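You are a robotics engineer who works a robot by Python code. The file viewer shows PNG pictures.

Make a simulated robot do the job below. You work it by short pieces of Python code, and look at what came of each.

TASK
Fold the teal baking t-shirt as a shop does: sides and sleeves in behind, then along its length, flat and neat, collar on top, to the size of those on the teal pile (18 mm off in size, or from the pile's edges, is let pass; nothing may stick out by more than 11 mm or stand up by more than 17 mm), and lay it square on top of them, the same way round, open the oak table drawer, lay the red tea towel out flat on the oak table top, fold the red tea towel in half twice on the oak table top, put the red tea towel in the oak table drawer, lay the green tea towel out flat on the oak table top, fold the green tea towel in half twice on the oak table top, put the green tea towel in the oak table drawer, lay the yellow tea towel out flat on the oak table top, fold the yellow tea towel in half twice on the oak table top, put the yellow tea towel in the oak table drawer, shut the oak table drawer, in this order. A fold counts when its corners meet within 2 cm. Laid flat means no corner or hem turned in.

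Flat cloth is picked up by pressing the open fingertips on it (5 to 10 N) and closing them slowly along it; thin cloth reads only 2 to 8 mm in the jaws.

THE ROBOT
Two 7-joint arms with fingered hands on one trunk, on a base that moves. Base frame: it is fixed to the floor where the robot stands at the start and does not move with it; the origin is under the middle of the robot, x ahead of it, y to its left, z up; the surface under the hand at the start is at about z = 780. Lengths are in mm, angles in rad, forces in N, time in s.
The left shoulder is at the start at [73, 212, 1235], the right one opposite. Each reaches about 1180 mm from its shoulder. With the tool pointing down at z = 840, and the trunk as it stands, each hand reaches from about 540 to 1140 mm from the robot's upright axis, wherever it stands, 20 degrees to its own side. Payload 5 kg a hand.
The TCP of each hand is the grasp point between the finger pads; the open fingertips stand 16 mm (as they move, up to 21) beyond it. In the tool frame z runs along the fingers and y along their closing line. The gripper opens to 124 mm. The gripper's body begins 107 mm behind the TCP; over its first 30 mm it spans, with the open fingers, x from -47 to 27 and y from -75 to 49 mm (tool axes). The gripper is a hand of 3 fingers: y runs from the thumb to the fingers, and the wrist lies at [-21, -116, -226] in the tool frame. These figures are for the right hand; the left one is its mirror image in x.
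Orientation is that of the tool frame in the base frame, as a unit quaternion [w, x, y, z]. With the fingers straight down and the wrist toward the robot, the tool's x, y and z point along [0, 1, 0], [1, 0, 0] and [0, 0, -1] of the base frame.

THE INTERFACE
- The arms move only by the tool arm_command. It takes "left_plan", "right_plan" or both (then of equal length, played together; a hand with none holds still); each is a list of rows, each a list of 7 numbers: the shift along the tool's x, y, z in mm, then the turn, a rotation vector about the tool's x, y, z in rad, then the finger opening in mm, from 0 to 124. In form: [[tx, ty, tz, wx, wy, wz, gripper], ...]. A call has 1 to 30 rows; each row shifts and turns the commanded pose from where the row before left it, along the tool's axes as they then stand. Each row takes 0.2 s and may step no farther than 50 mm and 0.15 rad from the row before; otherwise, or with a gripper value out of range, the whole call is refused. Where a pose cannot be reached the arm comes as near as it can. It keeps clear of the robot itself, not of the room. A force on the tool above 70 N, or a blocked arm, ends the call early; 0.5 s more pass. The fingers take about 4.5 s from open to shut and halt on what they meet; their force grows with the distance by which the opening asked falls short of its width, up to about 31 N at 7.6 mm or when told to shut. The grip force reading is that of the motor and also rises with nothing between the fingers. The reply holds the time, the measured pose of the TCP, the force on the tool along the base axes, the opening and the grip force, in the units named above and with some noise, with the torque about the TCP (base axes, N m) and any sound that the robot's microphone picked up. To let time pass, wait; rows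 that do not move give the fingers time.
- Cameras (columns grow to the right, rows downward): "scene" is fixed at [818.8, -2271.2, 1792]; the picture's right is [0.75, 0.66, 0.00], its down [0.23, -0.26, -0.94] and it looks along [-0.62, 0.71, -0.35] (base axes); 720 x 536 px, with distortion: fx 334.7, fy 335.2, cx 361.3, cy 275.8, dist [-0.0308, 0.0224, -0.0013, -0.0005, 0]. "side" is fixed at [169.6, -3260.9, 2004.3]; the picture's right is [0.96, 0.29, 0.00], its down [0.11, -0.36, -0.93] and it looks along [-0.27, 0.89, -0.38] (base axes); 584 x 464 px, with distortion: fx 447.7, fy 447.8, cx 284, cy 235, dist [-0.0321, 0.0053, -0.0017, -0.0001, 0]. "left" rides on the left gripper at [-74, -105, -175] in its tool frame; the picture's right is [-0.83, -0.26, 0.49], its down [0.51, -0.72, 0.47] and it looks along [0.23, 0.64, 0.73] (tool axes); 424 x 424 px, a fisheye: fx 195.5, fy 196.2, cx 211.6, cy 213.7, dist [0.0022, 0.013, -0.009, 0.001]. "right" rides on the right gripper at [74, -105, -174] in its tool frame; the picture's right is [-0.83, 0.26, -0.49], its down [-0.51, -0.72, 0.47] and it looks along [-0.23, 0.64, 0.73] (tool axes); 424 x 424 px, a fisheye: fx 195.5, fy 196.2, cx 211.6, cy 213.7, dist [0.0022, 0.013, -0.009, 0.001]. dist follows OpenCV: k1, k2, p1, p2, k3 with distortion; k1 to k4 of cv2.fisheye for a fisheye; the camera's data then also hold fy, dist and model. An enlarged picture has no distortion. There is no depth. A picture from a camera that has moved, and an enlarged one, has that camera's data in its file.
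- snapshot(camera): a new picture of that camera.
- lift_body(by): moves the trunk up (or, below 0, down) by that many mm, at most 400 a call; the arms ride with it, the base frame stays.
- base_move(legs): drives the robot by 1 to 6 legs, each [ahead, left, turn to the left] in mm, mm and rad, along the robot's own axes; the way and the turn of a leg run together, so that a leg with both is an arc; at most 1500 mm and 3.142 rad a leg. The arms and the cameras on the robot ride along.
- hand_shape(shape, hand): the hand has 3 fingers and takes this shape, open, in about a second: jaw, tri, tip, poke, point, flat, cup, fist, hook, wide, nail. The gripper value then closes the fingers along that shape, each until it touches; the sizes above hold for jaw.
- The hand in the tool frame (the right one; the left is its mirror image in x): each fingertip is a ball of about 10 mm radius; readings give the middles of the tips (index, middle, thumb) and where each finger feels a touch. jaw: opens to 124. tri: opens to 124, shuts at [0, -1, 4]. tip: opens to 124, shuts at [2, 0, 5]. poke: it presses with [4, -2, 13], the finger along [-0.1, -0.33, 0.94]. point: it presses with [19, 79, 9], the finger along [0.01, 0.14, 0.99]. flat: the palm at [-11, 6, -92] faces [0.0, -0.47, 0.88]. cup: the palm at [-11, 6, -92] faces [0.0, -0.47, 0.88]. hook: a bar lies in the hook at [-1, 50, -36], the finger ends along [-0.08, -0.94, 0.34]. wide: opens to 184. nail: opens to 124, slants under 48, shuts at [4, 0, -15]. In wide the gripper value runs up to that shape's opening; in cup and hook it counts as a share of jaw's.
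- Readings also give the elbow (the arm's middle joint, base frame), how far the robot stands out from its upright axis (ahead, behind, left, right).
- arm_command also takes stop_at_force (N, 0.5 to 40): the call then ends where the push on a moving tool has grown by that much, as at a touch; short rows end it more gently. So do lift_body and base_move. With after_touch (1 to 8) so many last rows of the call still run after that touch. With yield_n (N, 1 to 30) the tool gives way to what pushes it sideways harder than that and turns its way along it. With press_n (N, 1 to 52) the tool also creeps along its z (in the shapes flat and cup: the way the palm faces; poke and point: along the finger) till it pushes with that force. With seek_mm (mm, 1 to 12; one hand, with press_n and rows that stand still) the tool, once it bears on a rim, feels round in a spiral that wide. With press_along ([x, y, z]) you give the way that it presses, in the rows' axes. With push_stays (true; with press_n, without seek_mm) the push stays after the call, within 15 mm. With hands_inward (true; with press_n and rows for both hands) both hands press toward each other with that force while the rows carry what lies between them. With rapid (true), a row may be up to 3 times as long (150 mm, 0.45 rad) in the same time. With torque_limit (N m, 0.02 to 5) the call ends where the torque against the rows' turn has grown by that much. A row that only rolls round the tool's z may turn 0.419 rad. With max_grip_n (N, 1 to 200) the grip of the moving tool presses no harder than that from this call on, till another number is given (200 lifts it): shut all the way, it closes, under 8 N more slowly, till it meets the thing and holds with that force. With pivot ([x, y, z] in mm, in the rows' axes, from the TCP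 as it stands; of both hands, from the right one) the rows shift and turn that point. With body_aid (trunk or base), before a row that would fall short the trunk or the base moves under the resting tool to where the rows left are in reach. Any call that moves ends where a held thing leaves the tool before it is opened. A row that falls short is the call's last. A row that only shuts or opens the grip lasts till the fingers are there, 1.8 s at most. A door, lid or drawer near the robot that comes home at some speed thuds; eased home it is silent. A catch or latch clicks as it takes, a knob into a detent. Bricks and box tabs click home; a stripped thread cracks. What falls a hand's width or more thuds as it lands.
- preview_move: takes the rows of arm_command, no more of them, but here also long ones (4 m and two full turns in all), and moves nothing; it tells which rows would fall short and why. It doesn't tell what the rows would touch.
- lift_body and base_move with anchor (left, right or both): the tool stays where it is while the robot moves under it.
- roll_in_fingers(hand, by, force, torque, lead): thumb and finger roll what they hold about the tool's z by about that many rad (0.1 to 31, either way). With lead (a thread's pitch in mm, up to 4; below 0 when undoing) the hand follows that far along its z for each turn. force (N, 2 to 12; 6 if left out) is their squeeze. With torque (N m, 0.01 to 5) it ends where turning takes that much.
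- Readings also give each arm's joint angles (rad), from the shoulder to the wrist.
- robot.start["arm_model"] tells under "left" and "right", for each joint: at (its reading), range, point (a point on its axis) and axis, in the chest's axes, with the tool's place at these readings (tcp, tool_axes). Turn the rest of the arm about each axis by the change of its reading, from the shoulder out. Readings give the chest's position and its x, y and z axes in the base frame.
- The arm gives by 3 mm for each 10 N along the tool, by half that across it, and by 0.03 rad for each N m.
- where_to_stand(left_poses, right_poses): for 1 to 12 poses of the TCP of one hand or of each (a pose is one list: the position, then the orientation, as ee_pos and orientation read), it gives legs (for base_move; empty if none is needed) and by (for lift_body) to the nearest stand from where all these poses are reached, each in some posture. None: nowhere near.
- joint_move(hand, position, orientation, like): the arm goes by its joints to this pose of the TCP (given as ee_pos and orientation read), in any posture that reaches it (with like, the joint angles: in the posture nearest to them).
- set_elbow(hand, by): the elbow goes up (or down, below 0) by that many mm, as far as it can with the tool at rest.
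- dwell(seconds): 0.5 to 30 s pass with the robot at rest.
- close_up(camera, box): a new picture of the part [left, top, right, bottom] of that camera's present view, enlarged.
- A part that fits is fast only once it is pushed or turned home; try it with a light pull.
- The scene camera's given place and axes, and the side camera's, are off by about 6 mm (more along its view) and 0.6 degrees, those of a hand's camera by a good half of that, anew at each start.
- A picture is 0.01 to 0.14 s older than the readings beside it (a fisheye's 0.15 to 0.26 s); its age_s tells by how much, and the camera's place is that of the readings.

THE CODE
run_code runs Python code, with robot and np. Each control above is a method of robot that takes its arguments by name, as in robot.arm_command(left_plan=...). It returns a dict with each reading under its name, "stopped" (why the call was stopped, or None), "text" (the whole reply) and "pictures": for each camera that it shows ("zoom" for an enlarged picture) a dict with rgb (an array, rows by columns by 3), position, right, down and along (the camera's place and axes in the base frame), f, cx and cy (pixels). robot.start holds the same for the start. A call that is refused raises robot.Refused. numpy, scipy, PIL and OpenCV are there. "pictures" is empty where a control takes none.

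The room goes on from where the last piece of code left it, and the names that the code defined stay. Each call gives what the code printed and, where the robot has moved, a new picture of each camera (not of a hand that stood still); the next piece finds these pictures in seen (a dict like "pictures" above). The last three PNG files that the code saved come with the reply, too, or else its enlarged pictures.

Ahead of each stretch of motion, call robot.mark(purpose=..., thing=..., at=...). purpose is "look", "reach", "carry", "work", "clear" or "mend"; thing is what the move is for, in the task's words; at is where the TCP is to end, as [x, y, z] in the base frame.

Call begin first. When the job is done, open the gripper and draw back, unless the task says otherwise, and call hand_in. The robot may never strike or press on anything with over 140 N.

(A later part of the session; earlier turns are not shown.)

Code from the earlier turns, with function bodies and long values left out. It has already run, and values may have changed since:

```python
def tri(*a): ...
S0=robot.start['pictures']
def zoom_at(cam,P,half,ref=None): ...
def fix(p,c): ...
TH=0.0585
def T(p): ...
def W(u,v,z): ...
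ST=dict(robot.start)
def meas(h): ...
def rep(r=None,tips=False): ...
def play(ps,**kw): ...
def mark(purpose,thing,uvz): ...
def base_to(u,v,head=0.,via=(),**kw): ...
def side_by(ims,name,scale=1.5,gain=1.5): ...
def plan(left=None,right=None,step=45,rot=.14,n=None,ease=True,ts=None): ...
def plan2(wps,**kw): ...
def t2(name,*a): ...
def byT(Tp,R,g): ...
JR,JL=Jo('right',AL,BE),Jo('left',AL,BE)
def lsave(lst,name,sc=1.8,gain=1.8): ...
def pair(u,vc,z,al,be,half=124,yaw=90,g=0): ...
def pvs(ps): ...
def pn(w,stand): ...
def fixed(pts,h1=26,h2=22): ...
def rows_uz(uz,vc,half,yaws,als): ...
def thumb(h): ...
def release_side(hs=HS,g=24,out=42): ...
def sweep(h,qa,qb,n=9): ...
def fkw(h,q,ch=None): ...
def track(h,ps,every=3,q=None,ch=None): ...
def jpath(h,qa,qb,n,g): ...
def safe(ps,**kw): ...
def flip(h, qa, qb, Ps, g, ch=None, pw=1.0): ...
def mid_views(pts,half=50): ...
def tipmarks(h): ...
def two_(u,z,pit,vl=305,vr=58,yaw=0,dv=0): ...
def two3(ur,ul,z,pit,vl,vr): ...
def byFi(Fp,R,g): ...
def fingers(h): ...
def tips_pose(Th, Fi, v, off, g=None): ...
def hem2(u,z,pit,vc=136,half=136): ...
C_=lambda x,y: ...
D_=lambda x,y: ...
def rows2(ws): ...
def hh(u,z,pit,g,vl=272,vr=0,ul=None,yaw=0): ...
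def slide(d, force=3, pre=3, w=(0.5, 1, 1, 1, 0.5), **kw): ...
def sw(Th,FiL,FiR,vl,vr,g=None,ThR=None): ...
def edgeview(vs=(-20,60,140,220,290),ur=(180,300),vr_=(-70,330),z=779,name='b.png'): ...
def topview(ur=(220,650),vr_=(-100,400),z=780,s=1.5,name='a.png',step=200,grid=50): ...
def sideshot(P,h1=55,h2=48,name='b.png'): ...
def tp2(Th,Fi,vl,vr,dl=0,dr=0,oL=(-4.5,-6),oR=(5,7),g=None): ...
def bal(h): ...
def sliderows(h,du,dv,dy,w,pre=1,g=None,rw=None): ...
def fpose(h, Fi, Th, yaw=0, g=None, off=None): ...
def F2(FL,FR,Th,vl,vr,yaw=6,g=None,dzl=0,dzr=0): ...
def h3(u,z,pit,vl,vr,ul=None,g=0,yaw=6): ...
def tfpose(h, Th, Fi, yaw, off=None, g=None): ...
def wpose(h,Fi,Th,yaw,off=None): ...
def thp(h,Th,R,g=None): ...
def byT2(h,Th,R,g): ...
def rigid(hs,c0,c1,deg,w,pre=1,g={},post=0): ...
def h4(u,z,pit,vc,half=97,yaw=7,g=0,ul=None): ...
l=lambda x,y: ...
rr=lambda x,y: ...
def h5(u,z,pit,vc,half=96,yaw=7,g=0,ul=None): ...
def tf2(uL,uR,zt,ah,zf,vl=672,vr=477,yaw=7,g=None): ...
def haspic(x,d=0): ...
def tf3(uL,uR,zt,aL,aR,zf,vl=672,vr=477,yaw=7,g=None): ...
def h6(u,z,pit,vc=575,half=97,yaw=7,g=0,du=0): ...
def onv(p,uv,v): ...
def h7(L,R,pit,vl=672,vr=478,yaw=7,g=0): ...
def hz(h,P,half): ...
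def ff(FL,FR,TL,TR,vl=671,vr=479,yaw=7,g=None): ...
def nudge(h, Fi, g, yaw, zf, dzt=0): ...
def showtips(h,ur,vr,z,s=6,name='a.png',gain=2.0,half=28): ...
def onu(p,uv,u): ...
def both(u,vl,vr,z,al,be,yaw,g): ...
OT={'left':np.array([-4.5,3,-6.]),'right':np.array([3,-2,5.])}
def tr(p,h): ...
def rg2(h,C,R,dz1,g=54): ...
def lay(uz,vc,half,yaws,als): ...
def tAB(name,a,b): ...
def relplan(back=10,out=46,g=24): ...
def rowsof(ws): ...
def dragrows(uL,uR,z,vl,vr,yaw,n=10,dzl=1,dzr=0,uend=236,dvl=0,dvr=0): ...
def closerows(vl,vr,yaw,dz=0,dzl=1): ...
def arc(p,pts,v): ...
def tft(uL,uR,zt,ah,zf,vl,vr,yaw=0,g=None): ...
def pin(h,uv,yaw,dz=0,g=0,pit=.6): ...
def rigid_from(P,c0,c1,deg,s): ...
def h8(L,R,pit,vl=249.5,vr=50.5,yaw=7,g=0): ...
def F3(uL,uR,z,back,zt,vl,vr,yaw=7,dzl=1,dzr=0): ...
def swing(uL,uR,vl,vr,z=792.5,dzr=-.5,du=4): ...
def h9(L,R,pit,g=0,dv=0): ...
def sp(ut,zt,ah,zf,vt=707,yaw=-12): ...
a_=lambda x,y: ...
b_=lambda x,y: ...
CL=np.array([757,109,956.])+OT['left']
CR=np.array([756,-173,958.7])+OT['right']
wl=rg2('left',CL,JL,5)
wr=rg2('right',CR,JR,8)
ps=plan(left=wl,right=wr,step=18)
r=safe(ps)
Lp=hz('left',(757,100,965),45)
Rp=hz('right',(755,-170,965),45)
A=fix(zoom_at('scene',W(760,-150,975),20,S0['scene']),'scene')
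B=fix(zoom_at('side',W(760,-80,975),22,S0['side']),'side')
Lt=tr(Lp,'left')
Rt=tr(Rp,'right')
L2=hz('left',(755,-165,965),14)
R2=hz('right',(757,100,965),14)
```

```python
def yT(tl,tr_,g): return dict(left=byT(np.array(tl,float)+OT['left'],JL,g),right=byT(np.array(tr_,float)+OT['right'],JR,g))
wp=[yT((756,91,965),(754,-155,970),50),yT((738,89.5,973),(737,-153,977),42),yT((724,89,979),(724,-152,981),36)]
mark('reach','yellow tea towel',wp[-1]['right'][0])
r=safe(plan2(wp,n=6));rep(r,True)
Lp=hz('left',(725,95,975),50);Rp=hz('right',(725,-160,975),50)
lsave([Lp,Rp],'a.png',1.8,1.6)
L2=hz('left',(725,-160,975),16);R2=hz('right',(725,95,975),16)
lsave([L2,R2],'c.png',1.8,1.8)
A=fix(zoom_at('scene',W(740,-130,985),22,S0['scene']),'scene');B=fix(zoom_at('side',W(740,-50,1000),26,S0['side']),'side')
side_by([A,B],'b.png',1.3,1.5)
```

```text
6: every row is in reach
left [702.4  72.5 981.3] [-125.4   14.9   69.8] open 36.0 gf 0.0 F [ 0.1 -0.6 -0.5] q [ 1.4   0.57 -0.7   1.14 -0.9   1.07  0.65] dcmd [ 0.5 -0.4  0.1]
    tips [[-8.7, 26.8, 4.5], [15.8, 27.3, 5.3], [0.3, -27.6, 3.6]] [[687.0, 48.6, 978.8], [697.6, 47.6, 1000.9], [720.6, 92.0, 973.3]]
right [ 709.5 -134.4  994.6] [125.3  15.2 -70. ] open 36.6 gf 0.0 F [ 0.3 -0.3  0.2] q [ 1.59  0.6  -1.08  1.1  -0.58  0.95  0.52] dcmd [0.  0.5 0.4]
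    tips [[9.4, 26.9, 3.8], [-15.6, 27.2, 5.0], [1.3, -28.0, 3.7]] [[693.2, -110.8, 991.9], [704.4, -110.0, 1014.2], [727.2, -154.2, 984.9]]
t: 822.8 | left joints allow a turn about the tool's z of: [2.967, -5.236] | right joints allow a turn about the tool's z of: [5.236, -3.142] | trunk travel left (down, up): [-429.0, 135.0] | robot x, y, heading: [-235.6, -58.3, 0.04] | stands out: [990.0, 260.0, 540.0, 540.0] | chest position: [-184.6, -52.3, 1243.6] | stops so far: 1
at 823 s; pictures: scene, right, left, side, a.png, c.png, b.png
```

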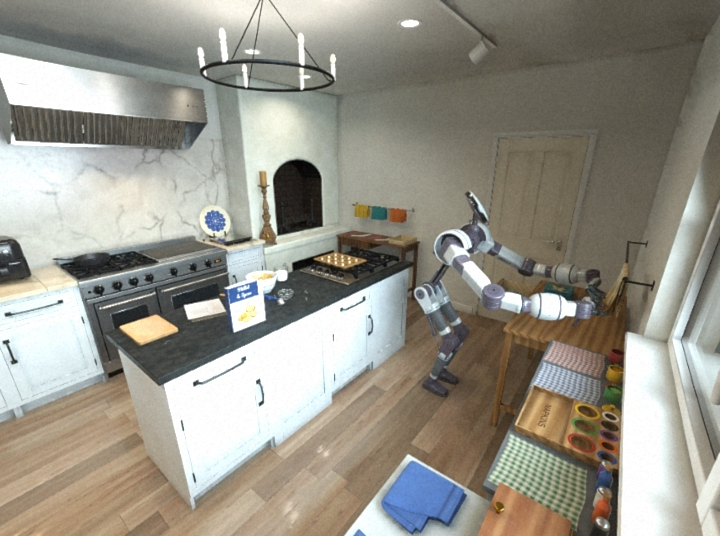

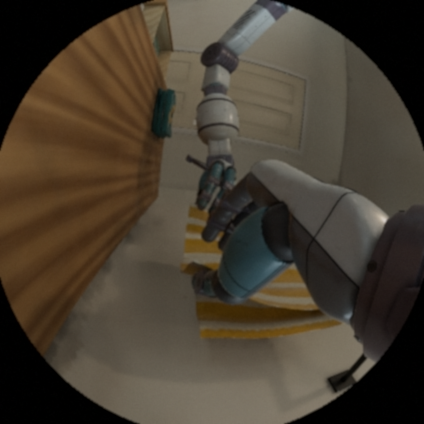

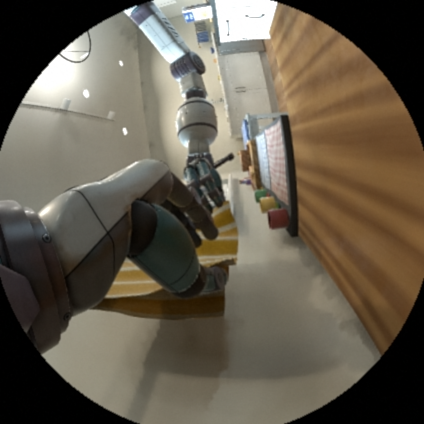

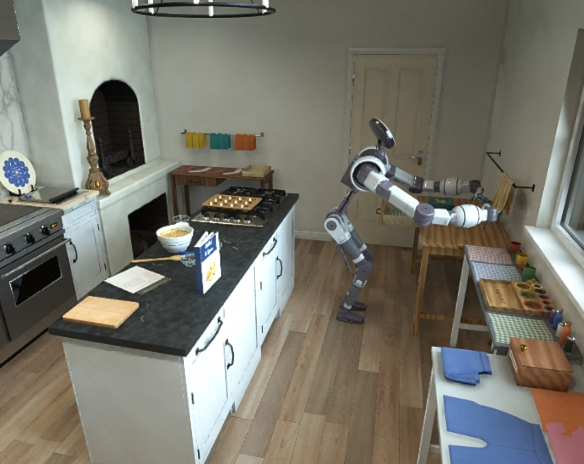

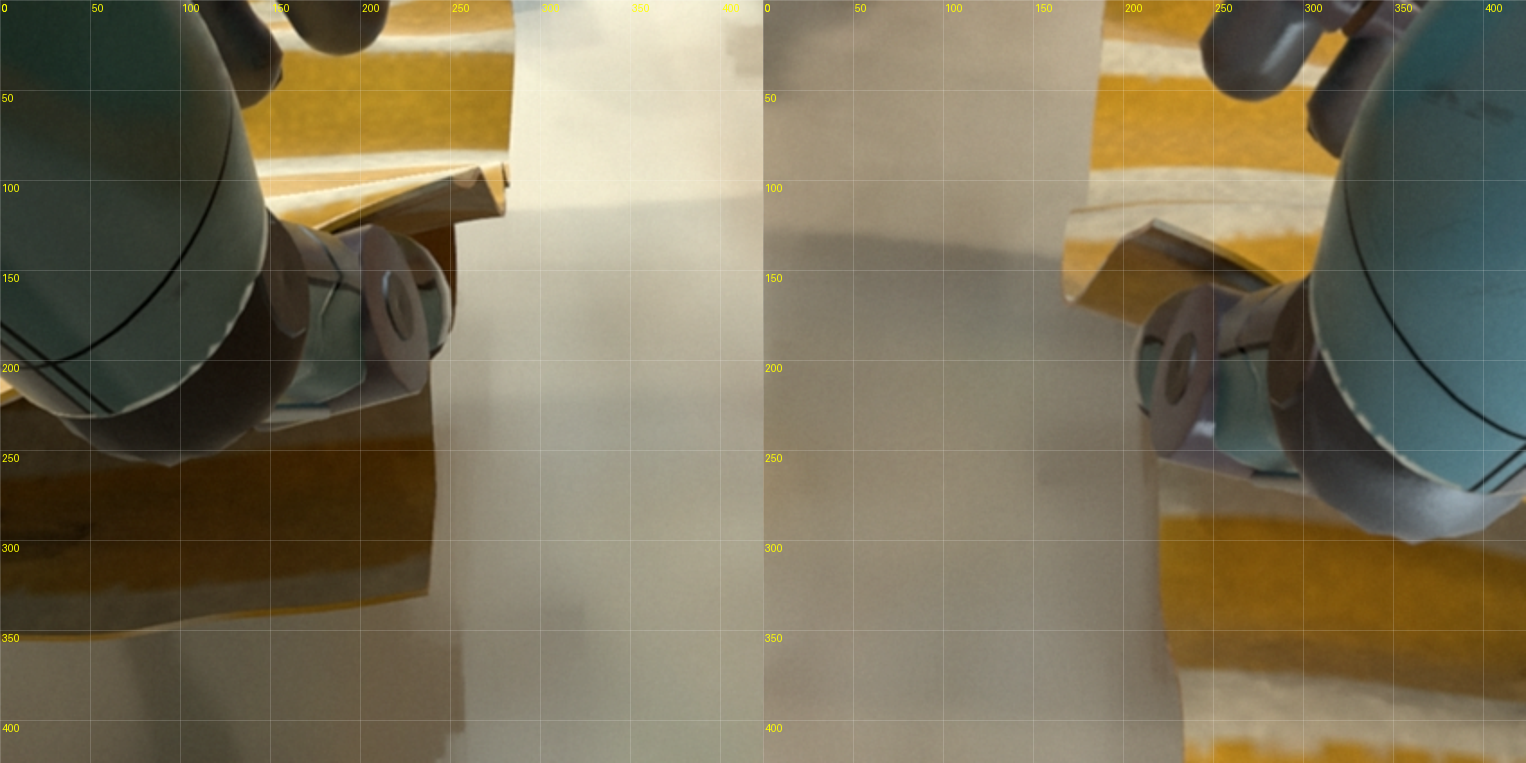

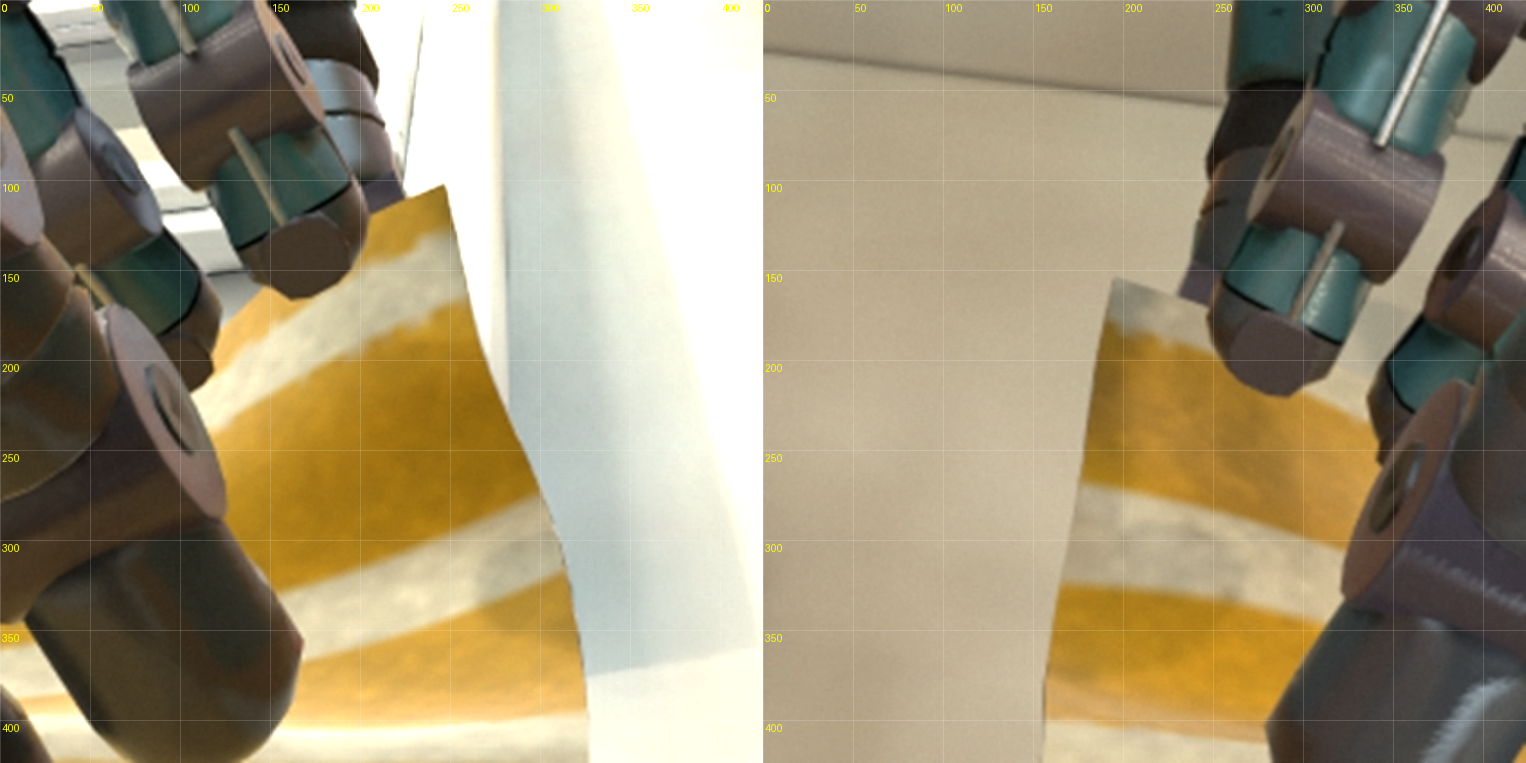

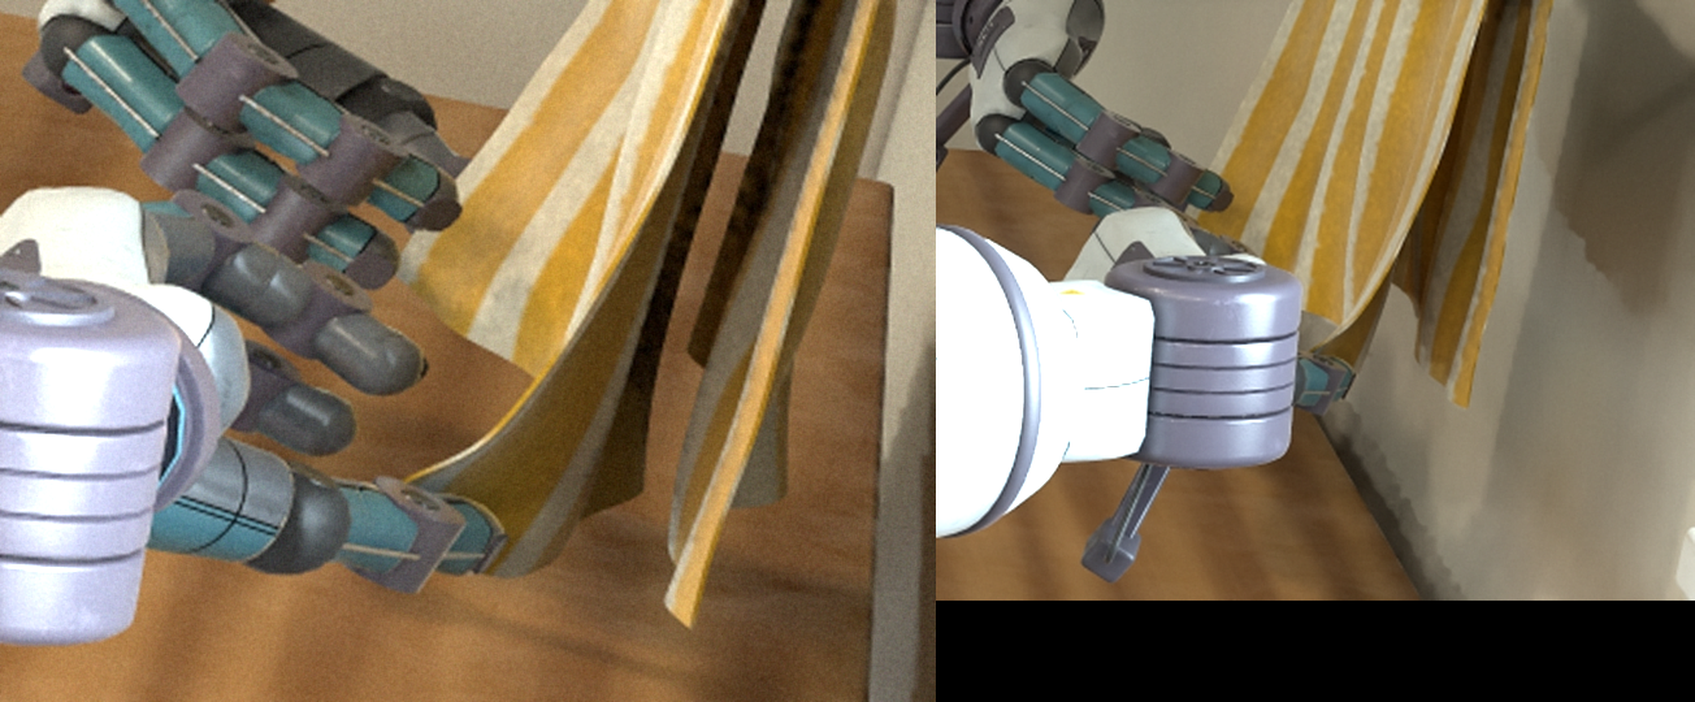

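```python
Lt=tr(Lp,'left');Rt=tr(Rp,'right');L2t=tr(L2,'left');R2t=tr(R2,'right')
X,e=tri((Lt,(266,93)),(R2t,(195,155)));d=X-W(*(thumb('left')-OT['left']));print('L',T(X).round(1),e,(meas('left')[1].T@d).round(1))
X,e=tri((Rt,(217,123)),(L2t,(246,103)),(A,(408/1.3,480/1.3)));d=X-W(*(thumb('right')-OT['right']));print('R',T(X).round(1),e,(meas('right')[1].T@d).round(1))
```

```text
L [703.7  91.3 963.5] [3.3, 3.3] [-23.3   6.1 -11.4]
R [ 705.7 -138.2  974.9] [4.9, 14.9, 15.3] [12.3 20.  -3. ]
at 823 s; pictures: none, as the robot has not moved
```

```python
tR=W(*(thumb('right')-OT['right']));RR=meas('right')[1]
for nm,args in [('L2+A',((L2t,(246,103)),(A,(408/1.3,480/1.3)))),('L2+Rp',((L2t,(246,103)),(Rt,(217,123)))),('Rp+A',((Rt,(217,123)),(A,(408/1.3,480/1.3))))]:
    X,e=tri(*args);print(nm,T(X).round(1),e,(RR.T@(X-tR)).round(1))
Rq_=hz('right',(712,-160,978),22);Lq_=hz('left',(712,95,972),22);lsave([Lq_,Rq_],'a.png',1.8,1.8)
```

```text
L2+A [ 702.2 -119.6  973. ] [14.5, 14.5] [15.6 36.1  6.6]
L2+Rp [ 697.8 -159.9  968.3] [1.9, 1.9] [ 21.5   5.6 -19.8]
Rp+A [ 717.1 -119.1  977.3] [5.2, 5.2] [ 5.4 29.3 16.2]
at 823 s; pictures: a.png
```

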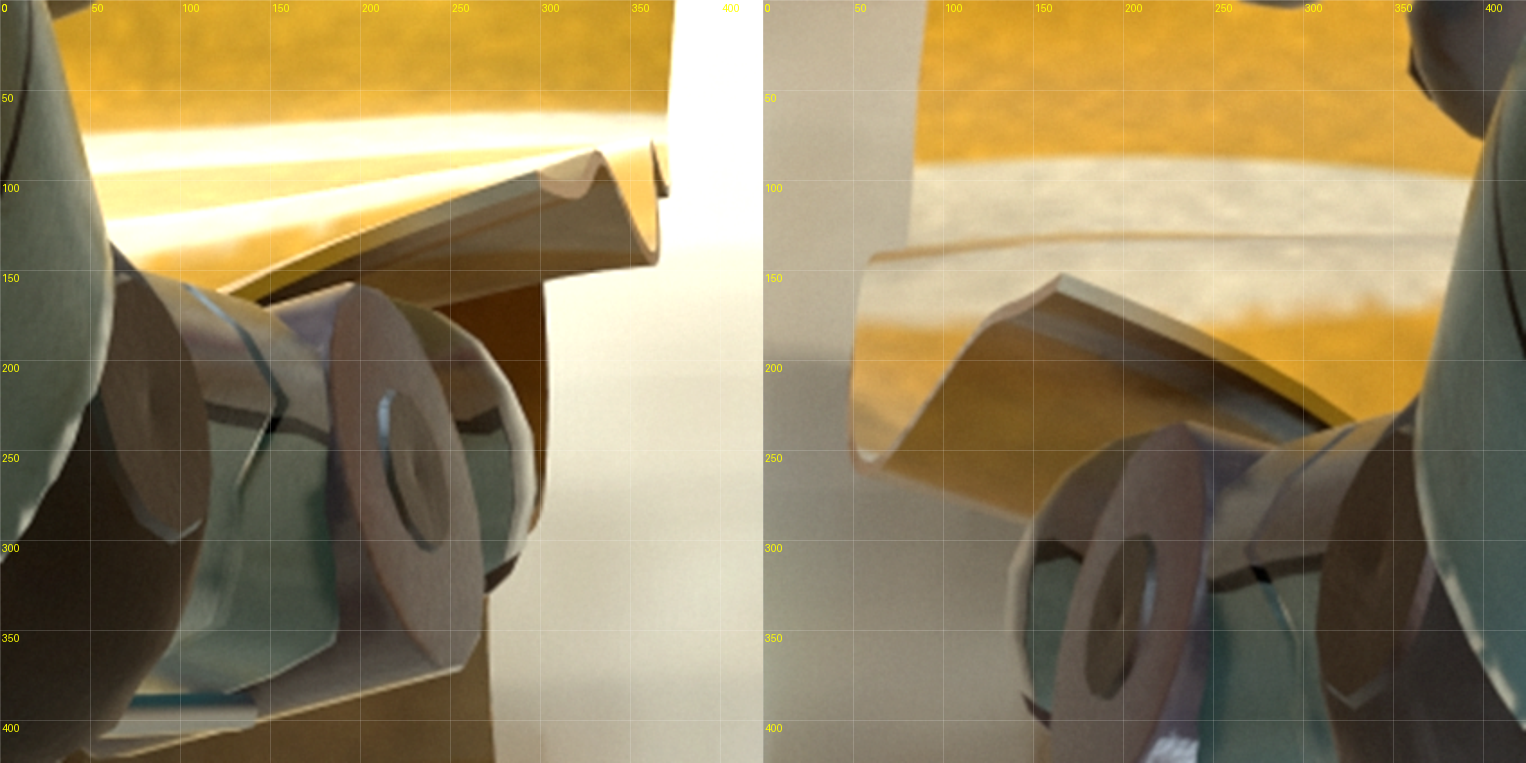

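```python
tl,tr_=(724.5,88.5,979),(724,-152,981)
ws=[yT(tl,tr_,g) for g in (28,20,12,4,0,0,0)]
r=safe(rowsof(ws),max_grip_n=16);rep(r,True)
Lp=hz('left',(715,90,975),40);Rp=hz('right',(715,-155,975),40)
lsave([Lp,Rp],'a.png',1.8,1.6)
L2=hz('left',(725,-160,975),16);R2=hz('right',(725,95,975),16)
lsave([L2,R2],'c.png',1.8,1.8)
```

```text
7: every row is in reach
left [713.1  85.7 976.2] [-125.4   14.9   69.8] open 0.0 gf 9.1 F [ 0.5 -0.  -0.2] q [ 1.42  0.56 -0.7   1.07 -0.89  1.11  0.62] dcmd [ 0.6 -0.9 -0.3]
    tips [[-9.3, 6.4, 5.9], [16.0, 6.2, 5.8], [0.8, -12.8, 5.2]] [[709.8, 77.0, 967.4], [720.5, 77.2, 990.4], [724.3, 92.5, 971.9]]
right [ 720.2 -148.5  990.4] [125.3  15.2 -70. ] open 0.0 gf 0.0 F [ 0.1 -0.3  0.4] q [ 1.6   0.58 -1.07  1.03 -0.57  0.99  0.5 ] dcmd [0.7 0.6 0.9]
    tips [[9.3, 11.3, 4.6], [-16.5, 5.5, 6.1], [0.0, -10.9, 4.3]] [[713.2, -136.7, 983.4], [728.4, -140.4, 1004.8], [729.3, -154.4, 986.1]]
t: 824.7 | left_mean force: [0.4, 0.04, -0.18] | right_mean force: [-0.01, -0.29, 0.34] | left joints allow a turn about the tool's z of: [2.967, -5.411] | right joints allow a turn about the tool's z of: [6.283, -3.142] | trunk travel left (down, up): [-429.0, 135.0] | robot x, y, heading: [-235.6, -58.3, 0.04] | stands out: [990.0, 260.0, 540.0, 540.0] | chest position: [-184.6, -52.4, 1243.6] | stops so far: 1
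at 825 s; pictures: scene, right, left, side, a.png, c.png
```

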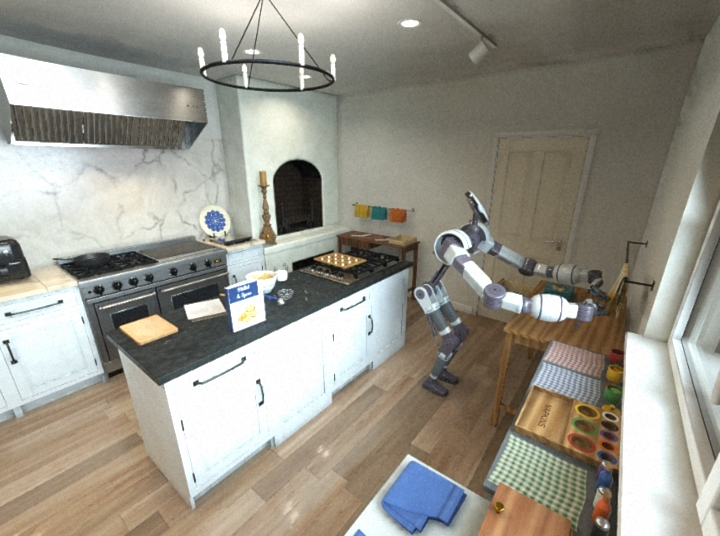

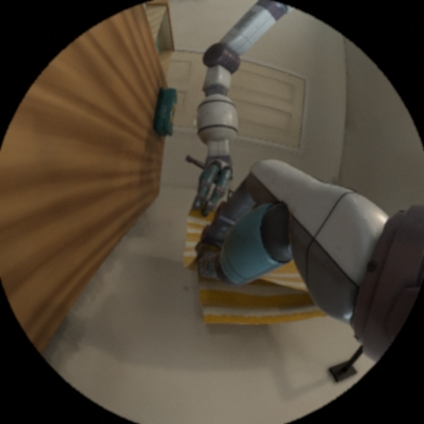

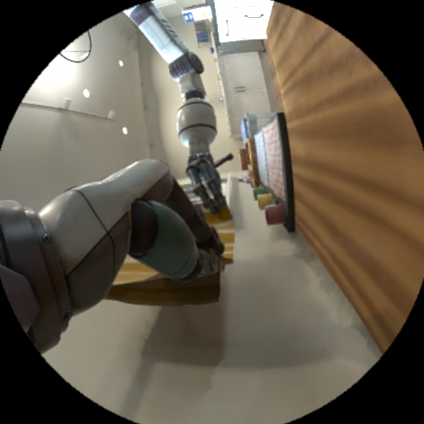

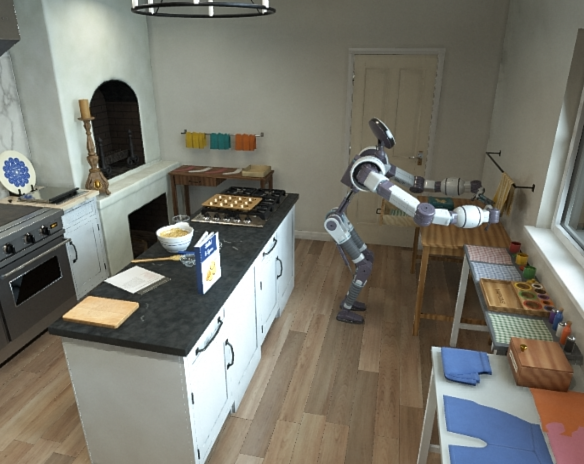

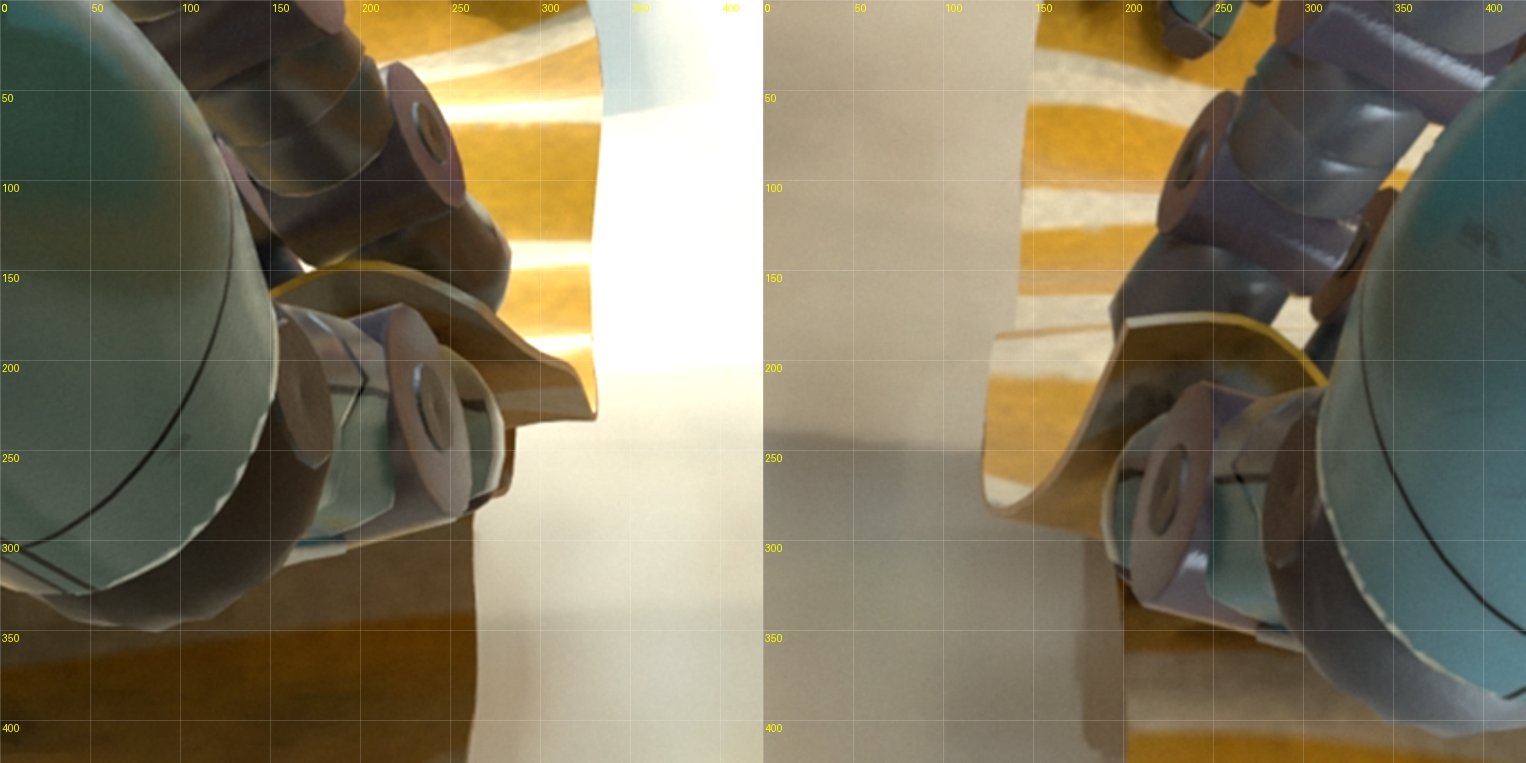

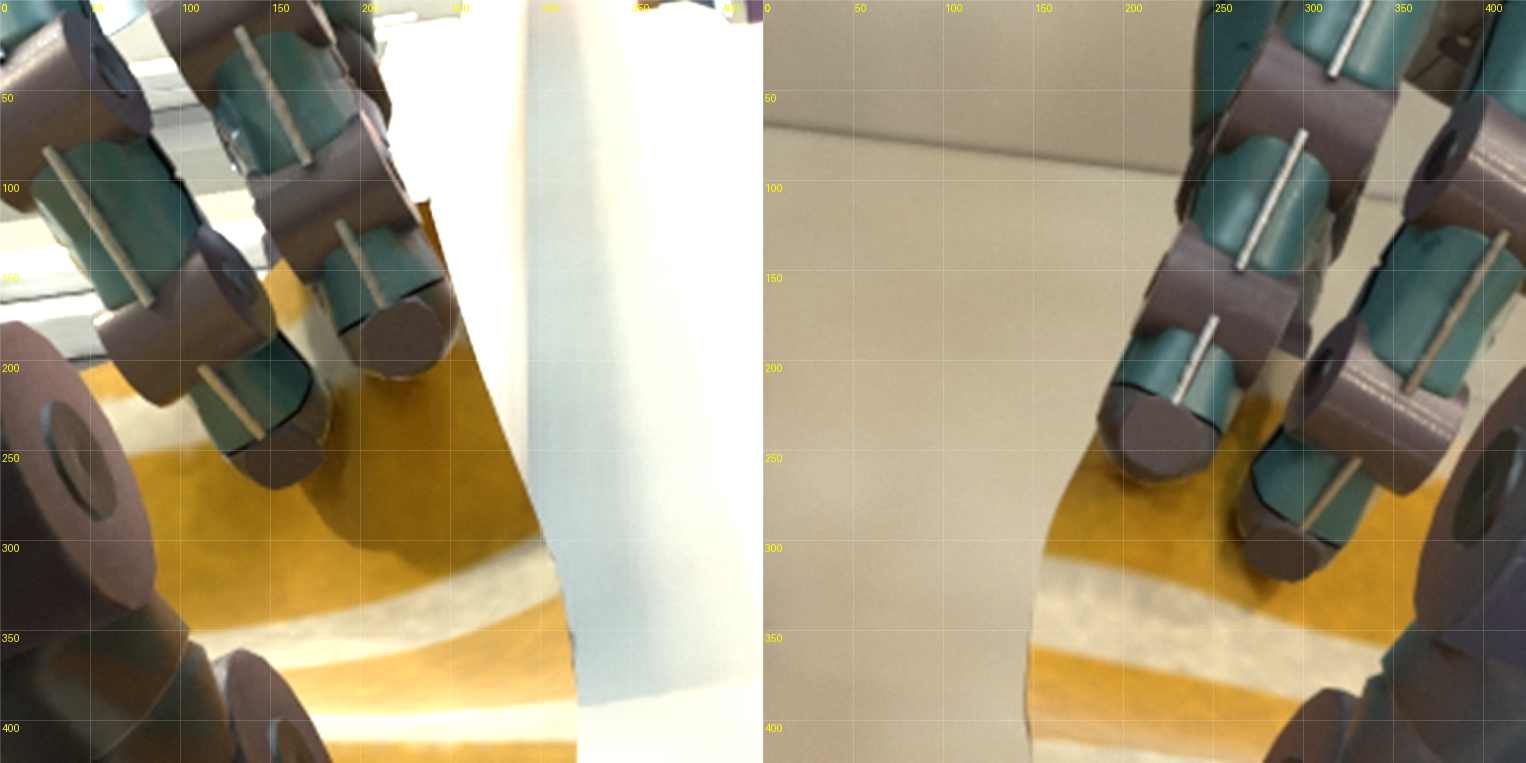

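```python
r=play(rowsof([ws[-1]]*3),max_grip_n=16);rep(r,True)
Lp=hz('left',(715,90,975),40);Rp=hz('right',(715,-155,975),40)
lsave([Lp,Rp],'a.png',1.8,1.6)
```

```text
left [713.1  85.8 976.3] [-125.4   14.9   69.8] open 0.0 gf 16.4 F [ 0.3  0.1 -0.1] q [ 1.42  0.56 -0.7   1.07 -0.89  1.11  0.62] dcmd [ 0.7 -0.8 -0.2]
    tips [[-9.1, 4.0, 5.0], [15.0, 2.8, 5.2], [1.7, -11.1, 5.0]] [[710.6, 79.5, 967.4], [721.6, 80.3, 988.9], [723.6, 91.4, 973.3]]
right [ 720.1 -148.5  990.4] [125.3  15.2 -70. ] open 0.0 gf 15.6 F [-0.1 -0.3  0.3] q [ 1.6   0.58 -1.07  1.03 -0.57  0.99  0.5 ] dcmd [0.6 0.6 0.9]
    tips [[9.9, 6.1, 4.8], [-16.6, 3.5, 5.7], [-1.1, -9.5, 3.9]] [[715.9, -140.7, 981.4], [729.2, -142.2, 1004.5], [728.6, -153.5, 987.6]]
t: 826.7 | left_mean force: [0.38, 0.01, -0.19] | right_mean force: [-0.04, -0.27, 0.36] | left joints allow a turn about the tool's z of: [2.967, -5.411] | right joints allow a turn about the tool's z of: [6.283, -3.142] | trunk travel left (down, up): [-429.0, 135.0] | robot x, y, heading: [-235.6, -58.3, 0.04] | stands out: [990.0, 260.0, 540.0, 540.0] | chest position: [-184.6, -52.3, 1243.6] | stops so far: 1
at 827 s; pictures: scene, side, a.png
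```

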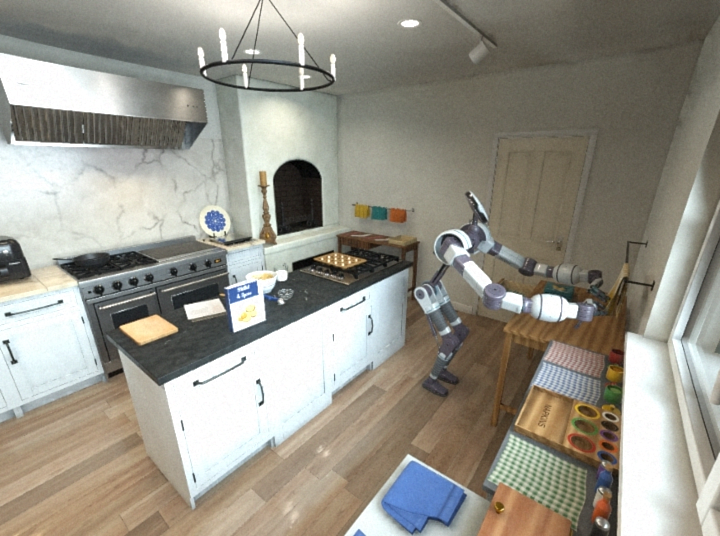

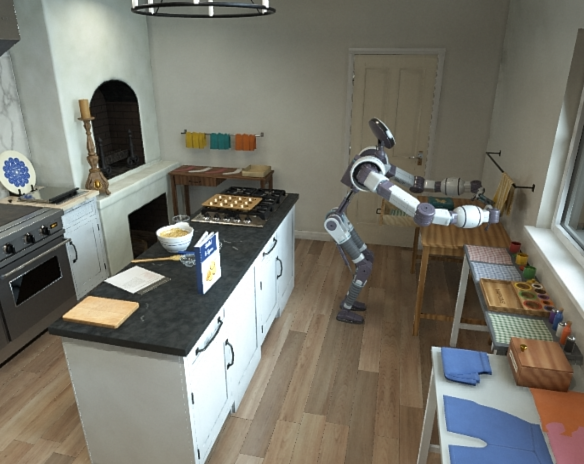

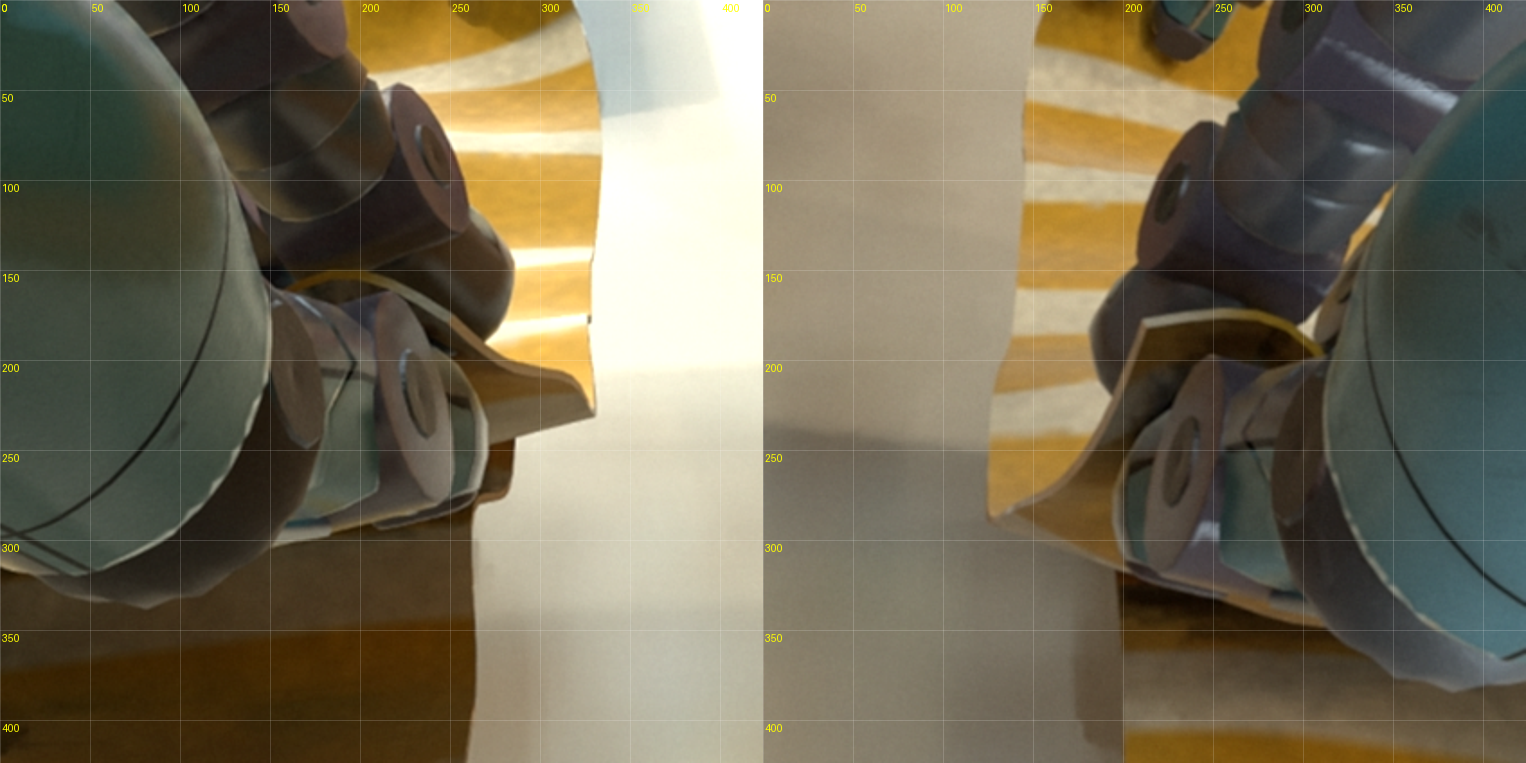

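```python
wps=[pair(660,-32,1010,38,45,119),pair(530,-34,1170,42,15,123),pair(380,-38,1440,50,0,124,yaw=85)]
ps=plan2(wps,step=38)
track('left',ps['left'],5);track('right',ps['right'],5)
mark('carry','yellow tea towel',wps[-1]['right'][0])
r=safe(ps);rep(r)
A=fix(zoom_at('scene',W(420,-40,1170),70,S0['scene']),'scene');B=fix(zoom_at('side',W(420,-40,1170),68,S0['side']),'side')
side_by([A,B],'b.png',1.3,1.5)
```

```text
l [ 641.   91. 1018.] [-117.   28.   48.] [ 1.47  0.71 -0.81  1.29 -0.85  1.08  1.17] 0 [ 170.  450. 1050.]
    l [ 536.   92. 1151.] [-105.   39.   23.] [ 1.6   0.87 -0.87  1.53 -0.72  1.1   1.75] 0 [ 150.  510. 1110.]
    l [ 451.   91. 1287.] [-96.  45.  12.] [ 1.73  1.   -0.85  1.73 -0.61  1.    2.09] 0 [ 120.  550. 1170.]
    l [ 382.   89. 1425.] [-86.  50.   1.] [ 1.94  1.06 -0.87  1.82 -0.54  0.93  2.41] 0 [ 100.  570. 1230.]
    l [ 377.   89. 1435.] [-85.  50.   0.] [ 1.97  1.06 -0.88  1.82 -0.53  0.92  2.43] 0 [ 100.  570. 1240.]
    r [ 645. -154. 1026.] [117.  28. -48.] [ 1.7   0.72 -1.21  1.26 -0.55  0.96  1.02] 0 [ 180. -550. 1110.]
    r [ 541. -159. 1160.] [105.  39. -23.] [ 1.88  0.88 -1.27  1.5  -0.46  0.99  1.59] 0 [ 150. -610. 1190.]
    r [ 456. -162. 1296.] [ 96.  45. -12.] [ 2.03  1.   -1.24  1.7  -0.39  0.92  1.92] 0 [ 110. -640. 1240.]
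    r [ 387. -164. 1434.] [86. 50. -1.] [ 2.21  1.06 -1.22  1.78 -0.33  0.87  2.25] 0 [  80. -660. 1290.]
    r [ 382. -164. 1444.] [85. 50. -0.] [ 2.23  1.06 -1.21  1.78 -0.33  0.87  2.27] 0 [  80. -660. 1290.]
21: every row is in reach
left [ 377.2   88.2 1434.2] [-85.   49.9   0. ] open 0.0 gf 16.7 F [ 0.1 -0.2 -0.4] q [ 1.9   1.03 -0.78  1.82 -0.6   0.95  2.48] dcmd [ 0.2 -0.8 -0.8]
right [ 382.8 -164.1 1444.2] [85.5 50.1 -0.5] open 0.0 gf 15.4 F [-0.  -0.3  0.1] q [ 2.26  1.06 -1.25  1.78 -0.3   0.86  2.25] dcmd [ 0.8 -0.1  0.2]
t: 831.4 | left joints allow a turn about the tool's z of: [5.76, -0.349] | right joints allow a turn about the tool's z of: [0.524, -5.76] | trunk travel left (down, up): [-429.0, 135.0] | robot x, y, heading: [-235.6, -58.3, 0.04] | stands out: [700.0, 260.0, 700.0, 700.0] | chest position: [-184.5, -52.2, 1242.9] | stops so far: 1
at 831 s; pictures: scene, right, left, side, b.png
```

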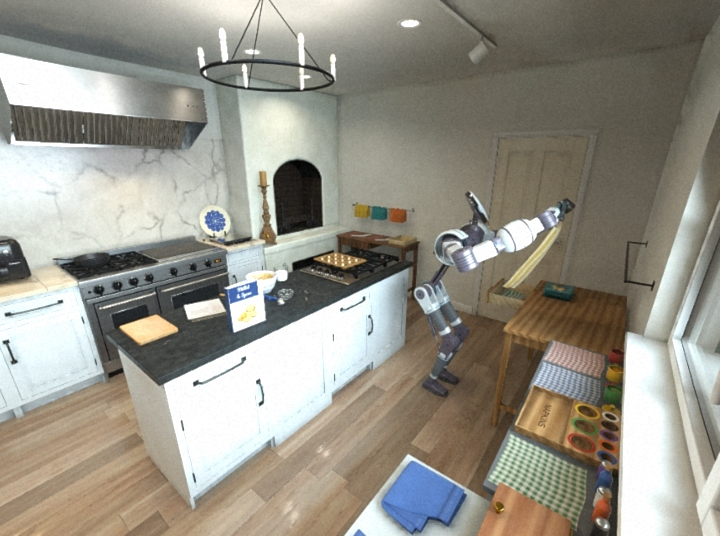

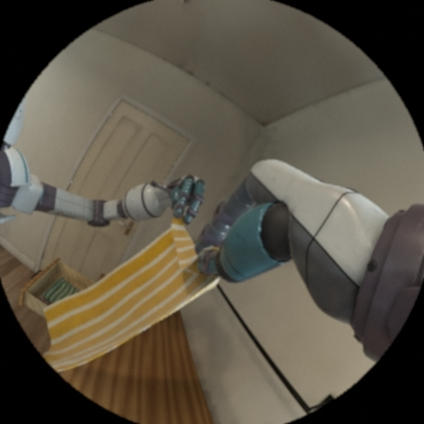

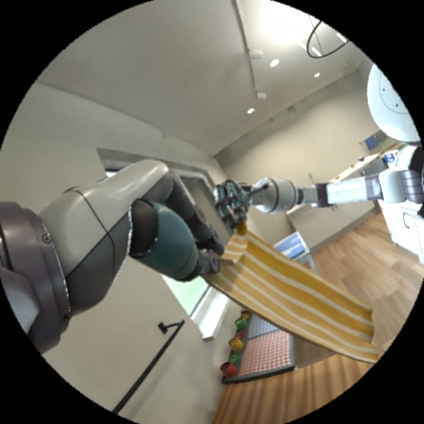

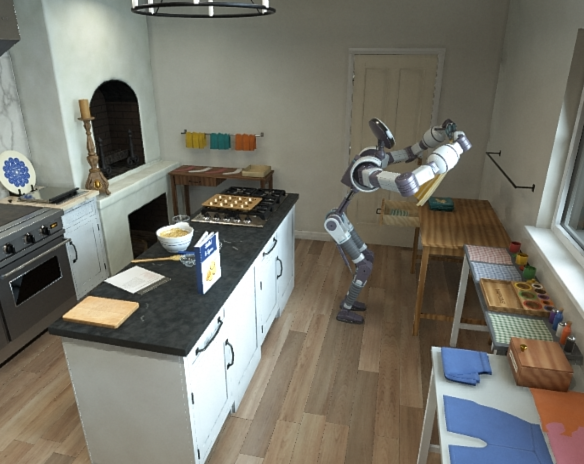

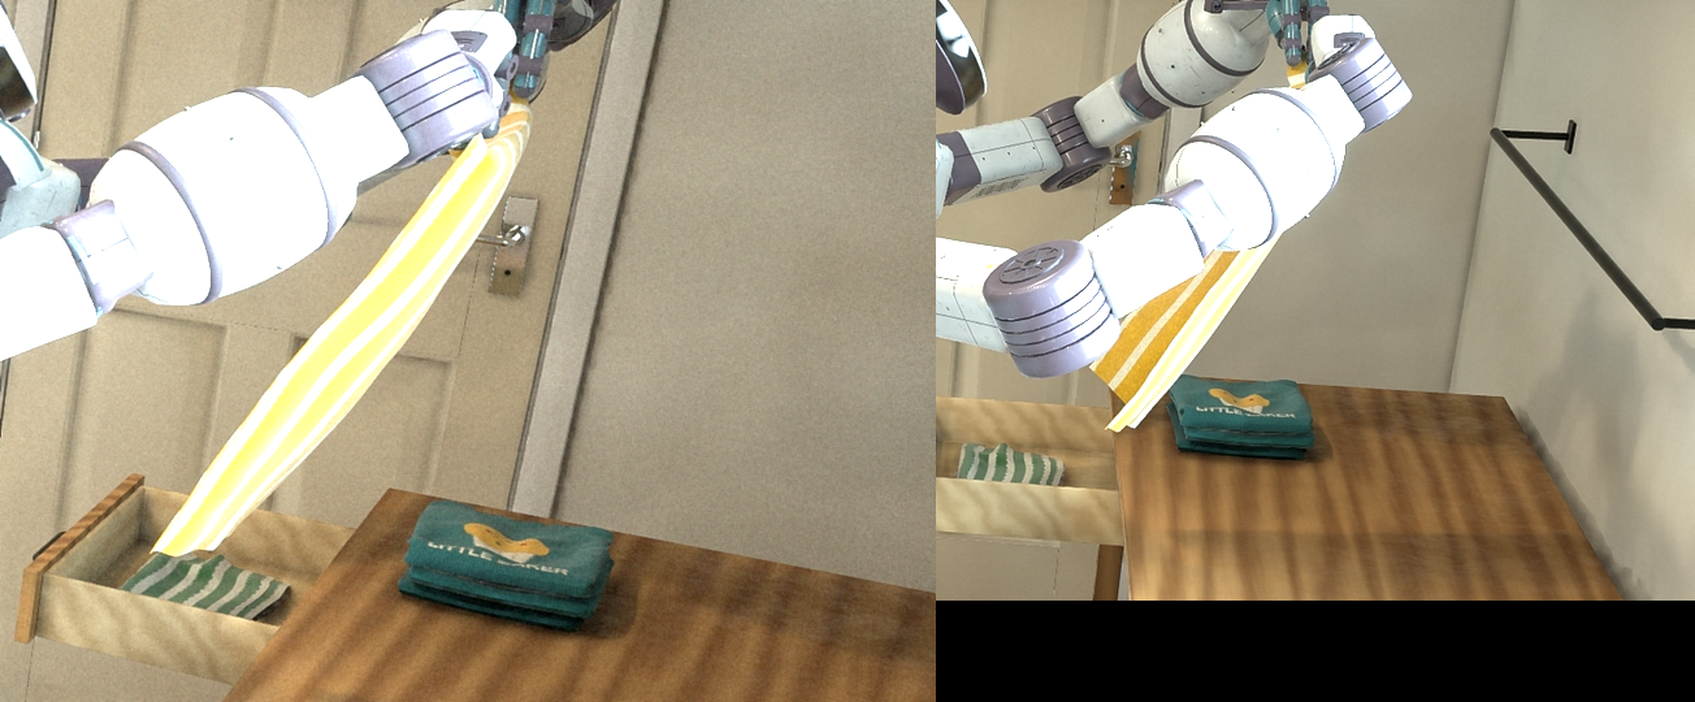

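```python
mark('carry','yellow tea towel',(241,14,1444))
r=base_to(-381,134);rep(r)
x,y,a=ST['robot x, y, heading'];print(T([x,y,0]),a-TH)
A=fix(zoom_at('scene',W(260,140,1170),70,S0['scene']),'scene');B=fix(zoom_at('side',W(260,140,1170),68,S0['side']),'side')
side_by([A,B],'b.png',1.3,1.2)
Lp=hz('left',(240,100,1200),110);Rp=hz('right',(240,180,1200),110)
lsave([Lp,Rp],'a.png',1.8,1.6)
```

```text
left [ 228.9  283.  1435.2] [-83.9  50.1   0.4] open 0.0 gf 16.0 F [-0.5 -0.1 -0.6] q [ 1.9   1.03 -0.78  1.82 -0.6   0.95  2.48] dcmd [0. 0. 0.]
right [ 239.5   31.1 1445.3] [86.9 49.9 -0.7] open 0.0 gf 16.5 F [-0.1 -0.2  0.5] q [ 2.26  1.06 -1.25  1.78 -0.3   0.86  2.24] dcmd [0. 0. 0.]
t: 833.5 | trunk travel left (down, up): [-428.0, 135.0] | robot x, y, heading: [-394.3, 117.3, 0.059] | stands out: [700.0, 260.0, 700.0, 700.0] | chest position: [-340.0, 121.2, 1242.7] | stops so far: 1
[-386.76735908  140.15273794    0.        ] 0.0004999999999999935
at 834 s; pictures: scene, right, left, side, b.png, a.png
```

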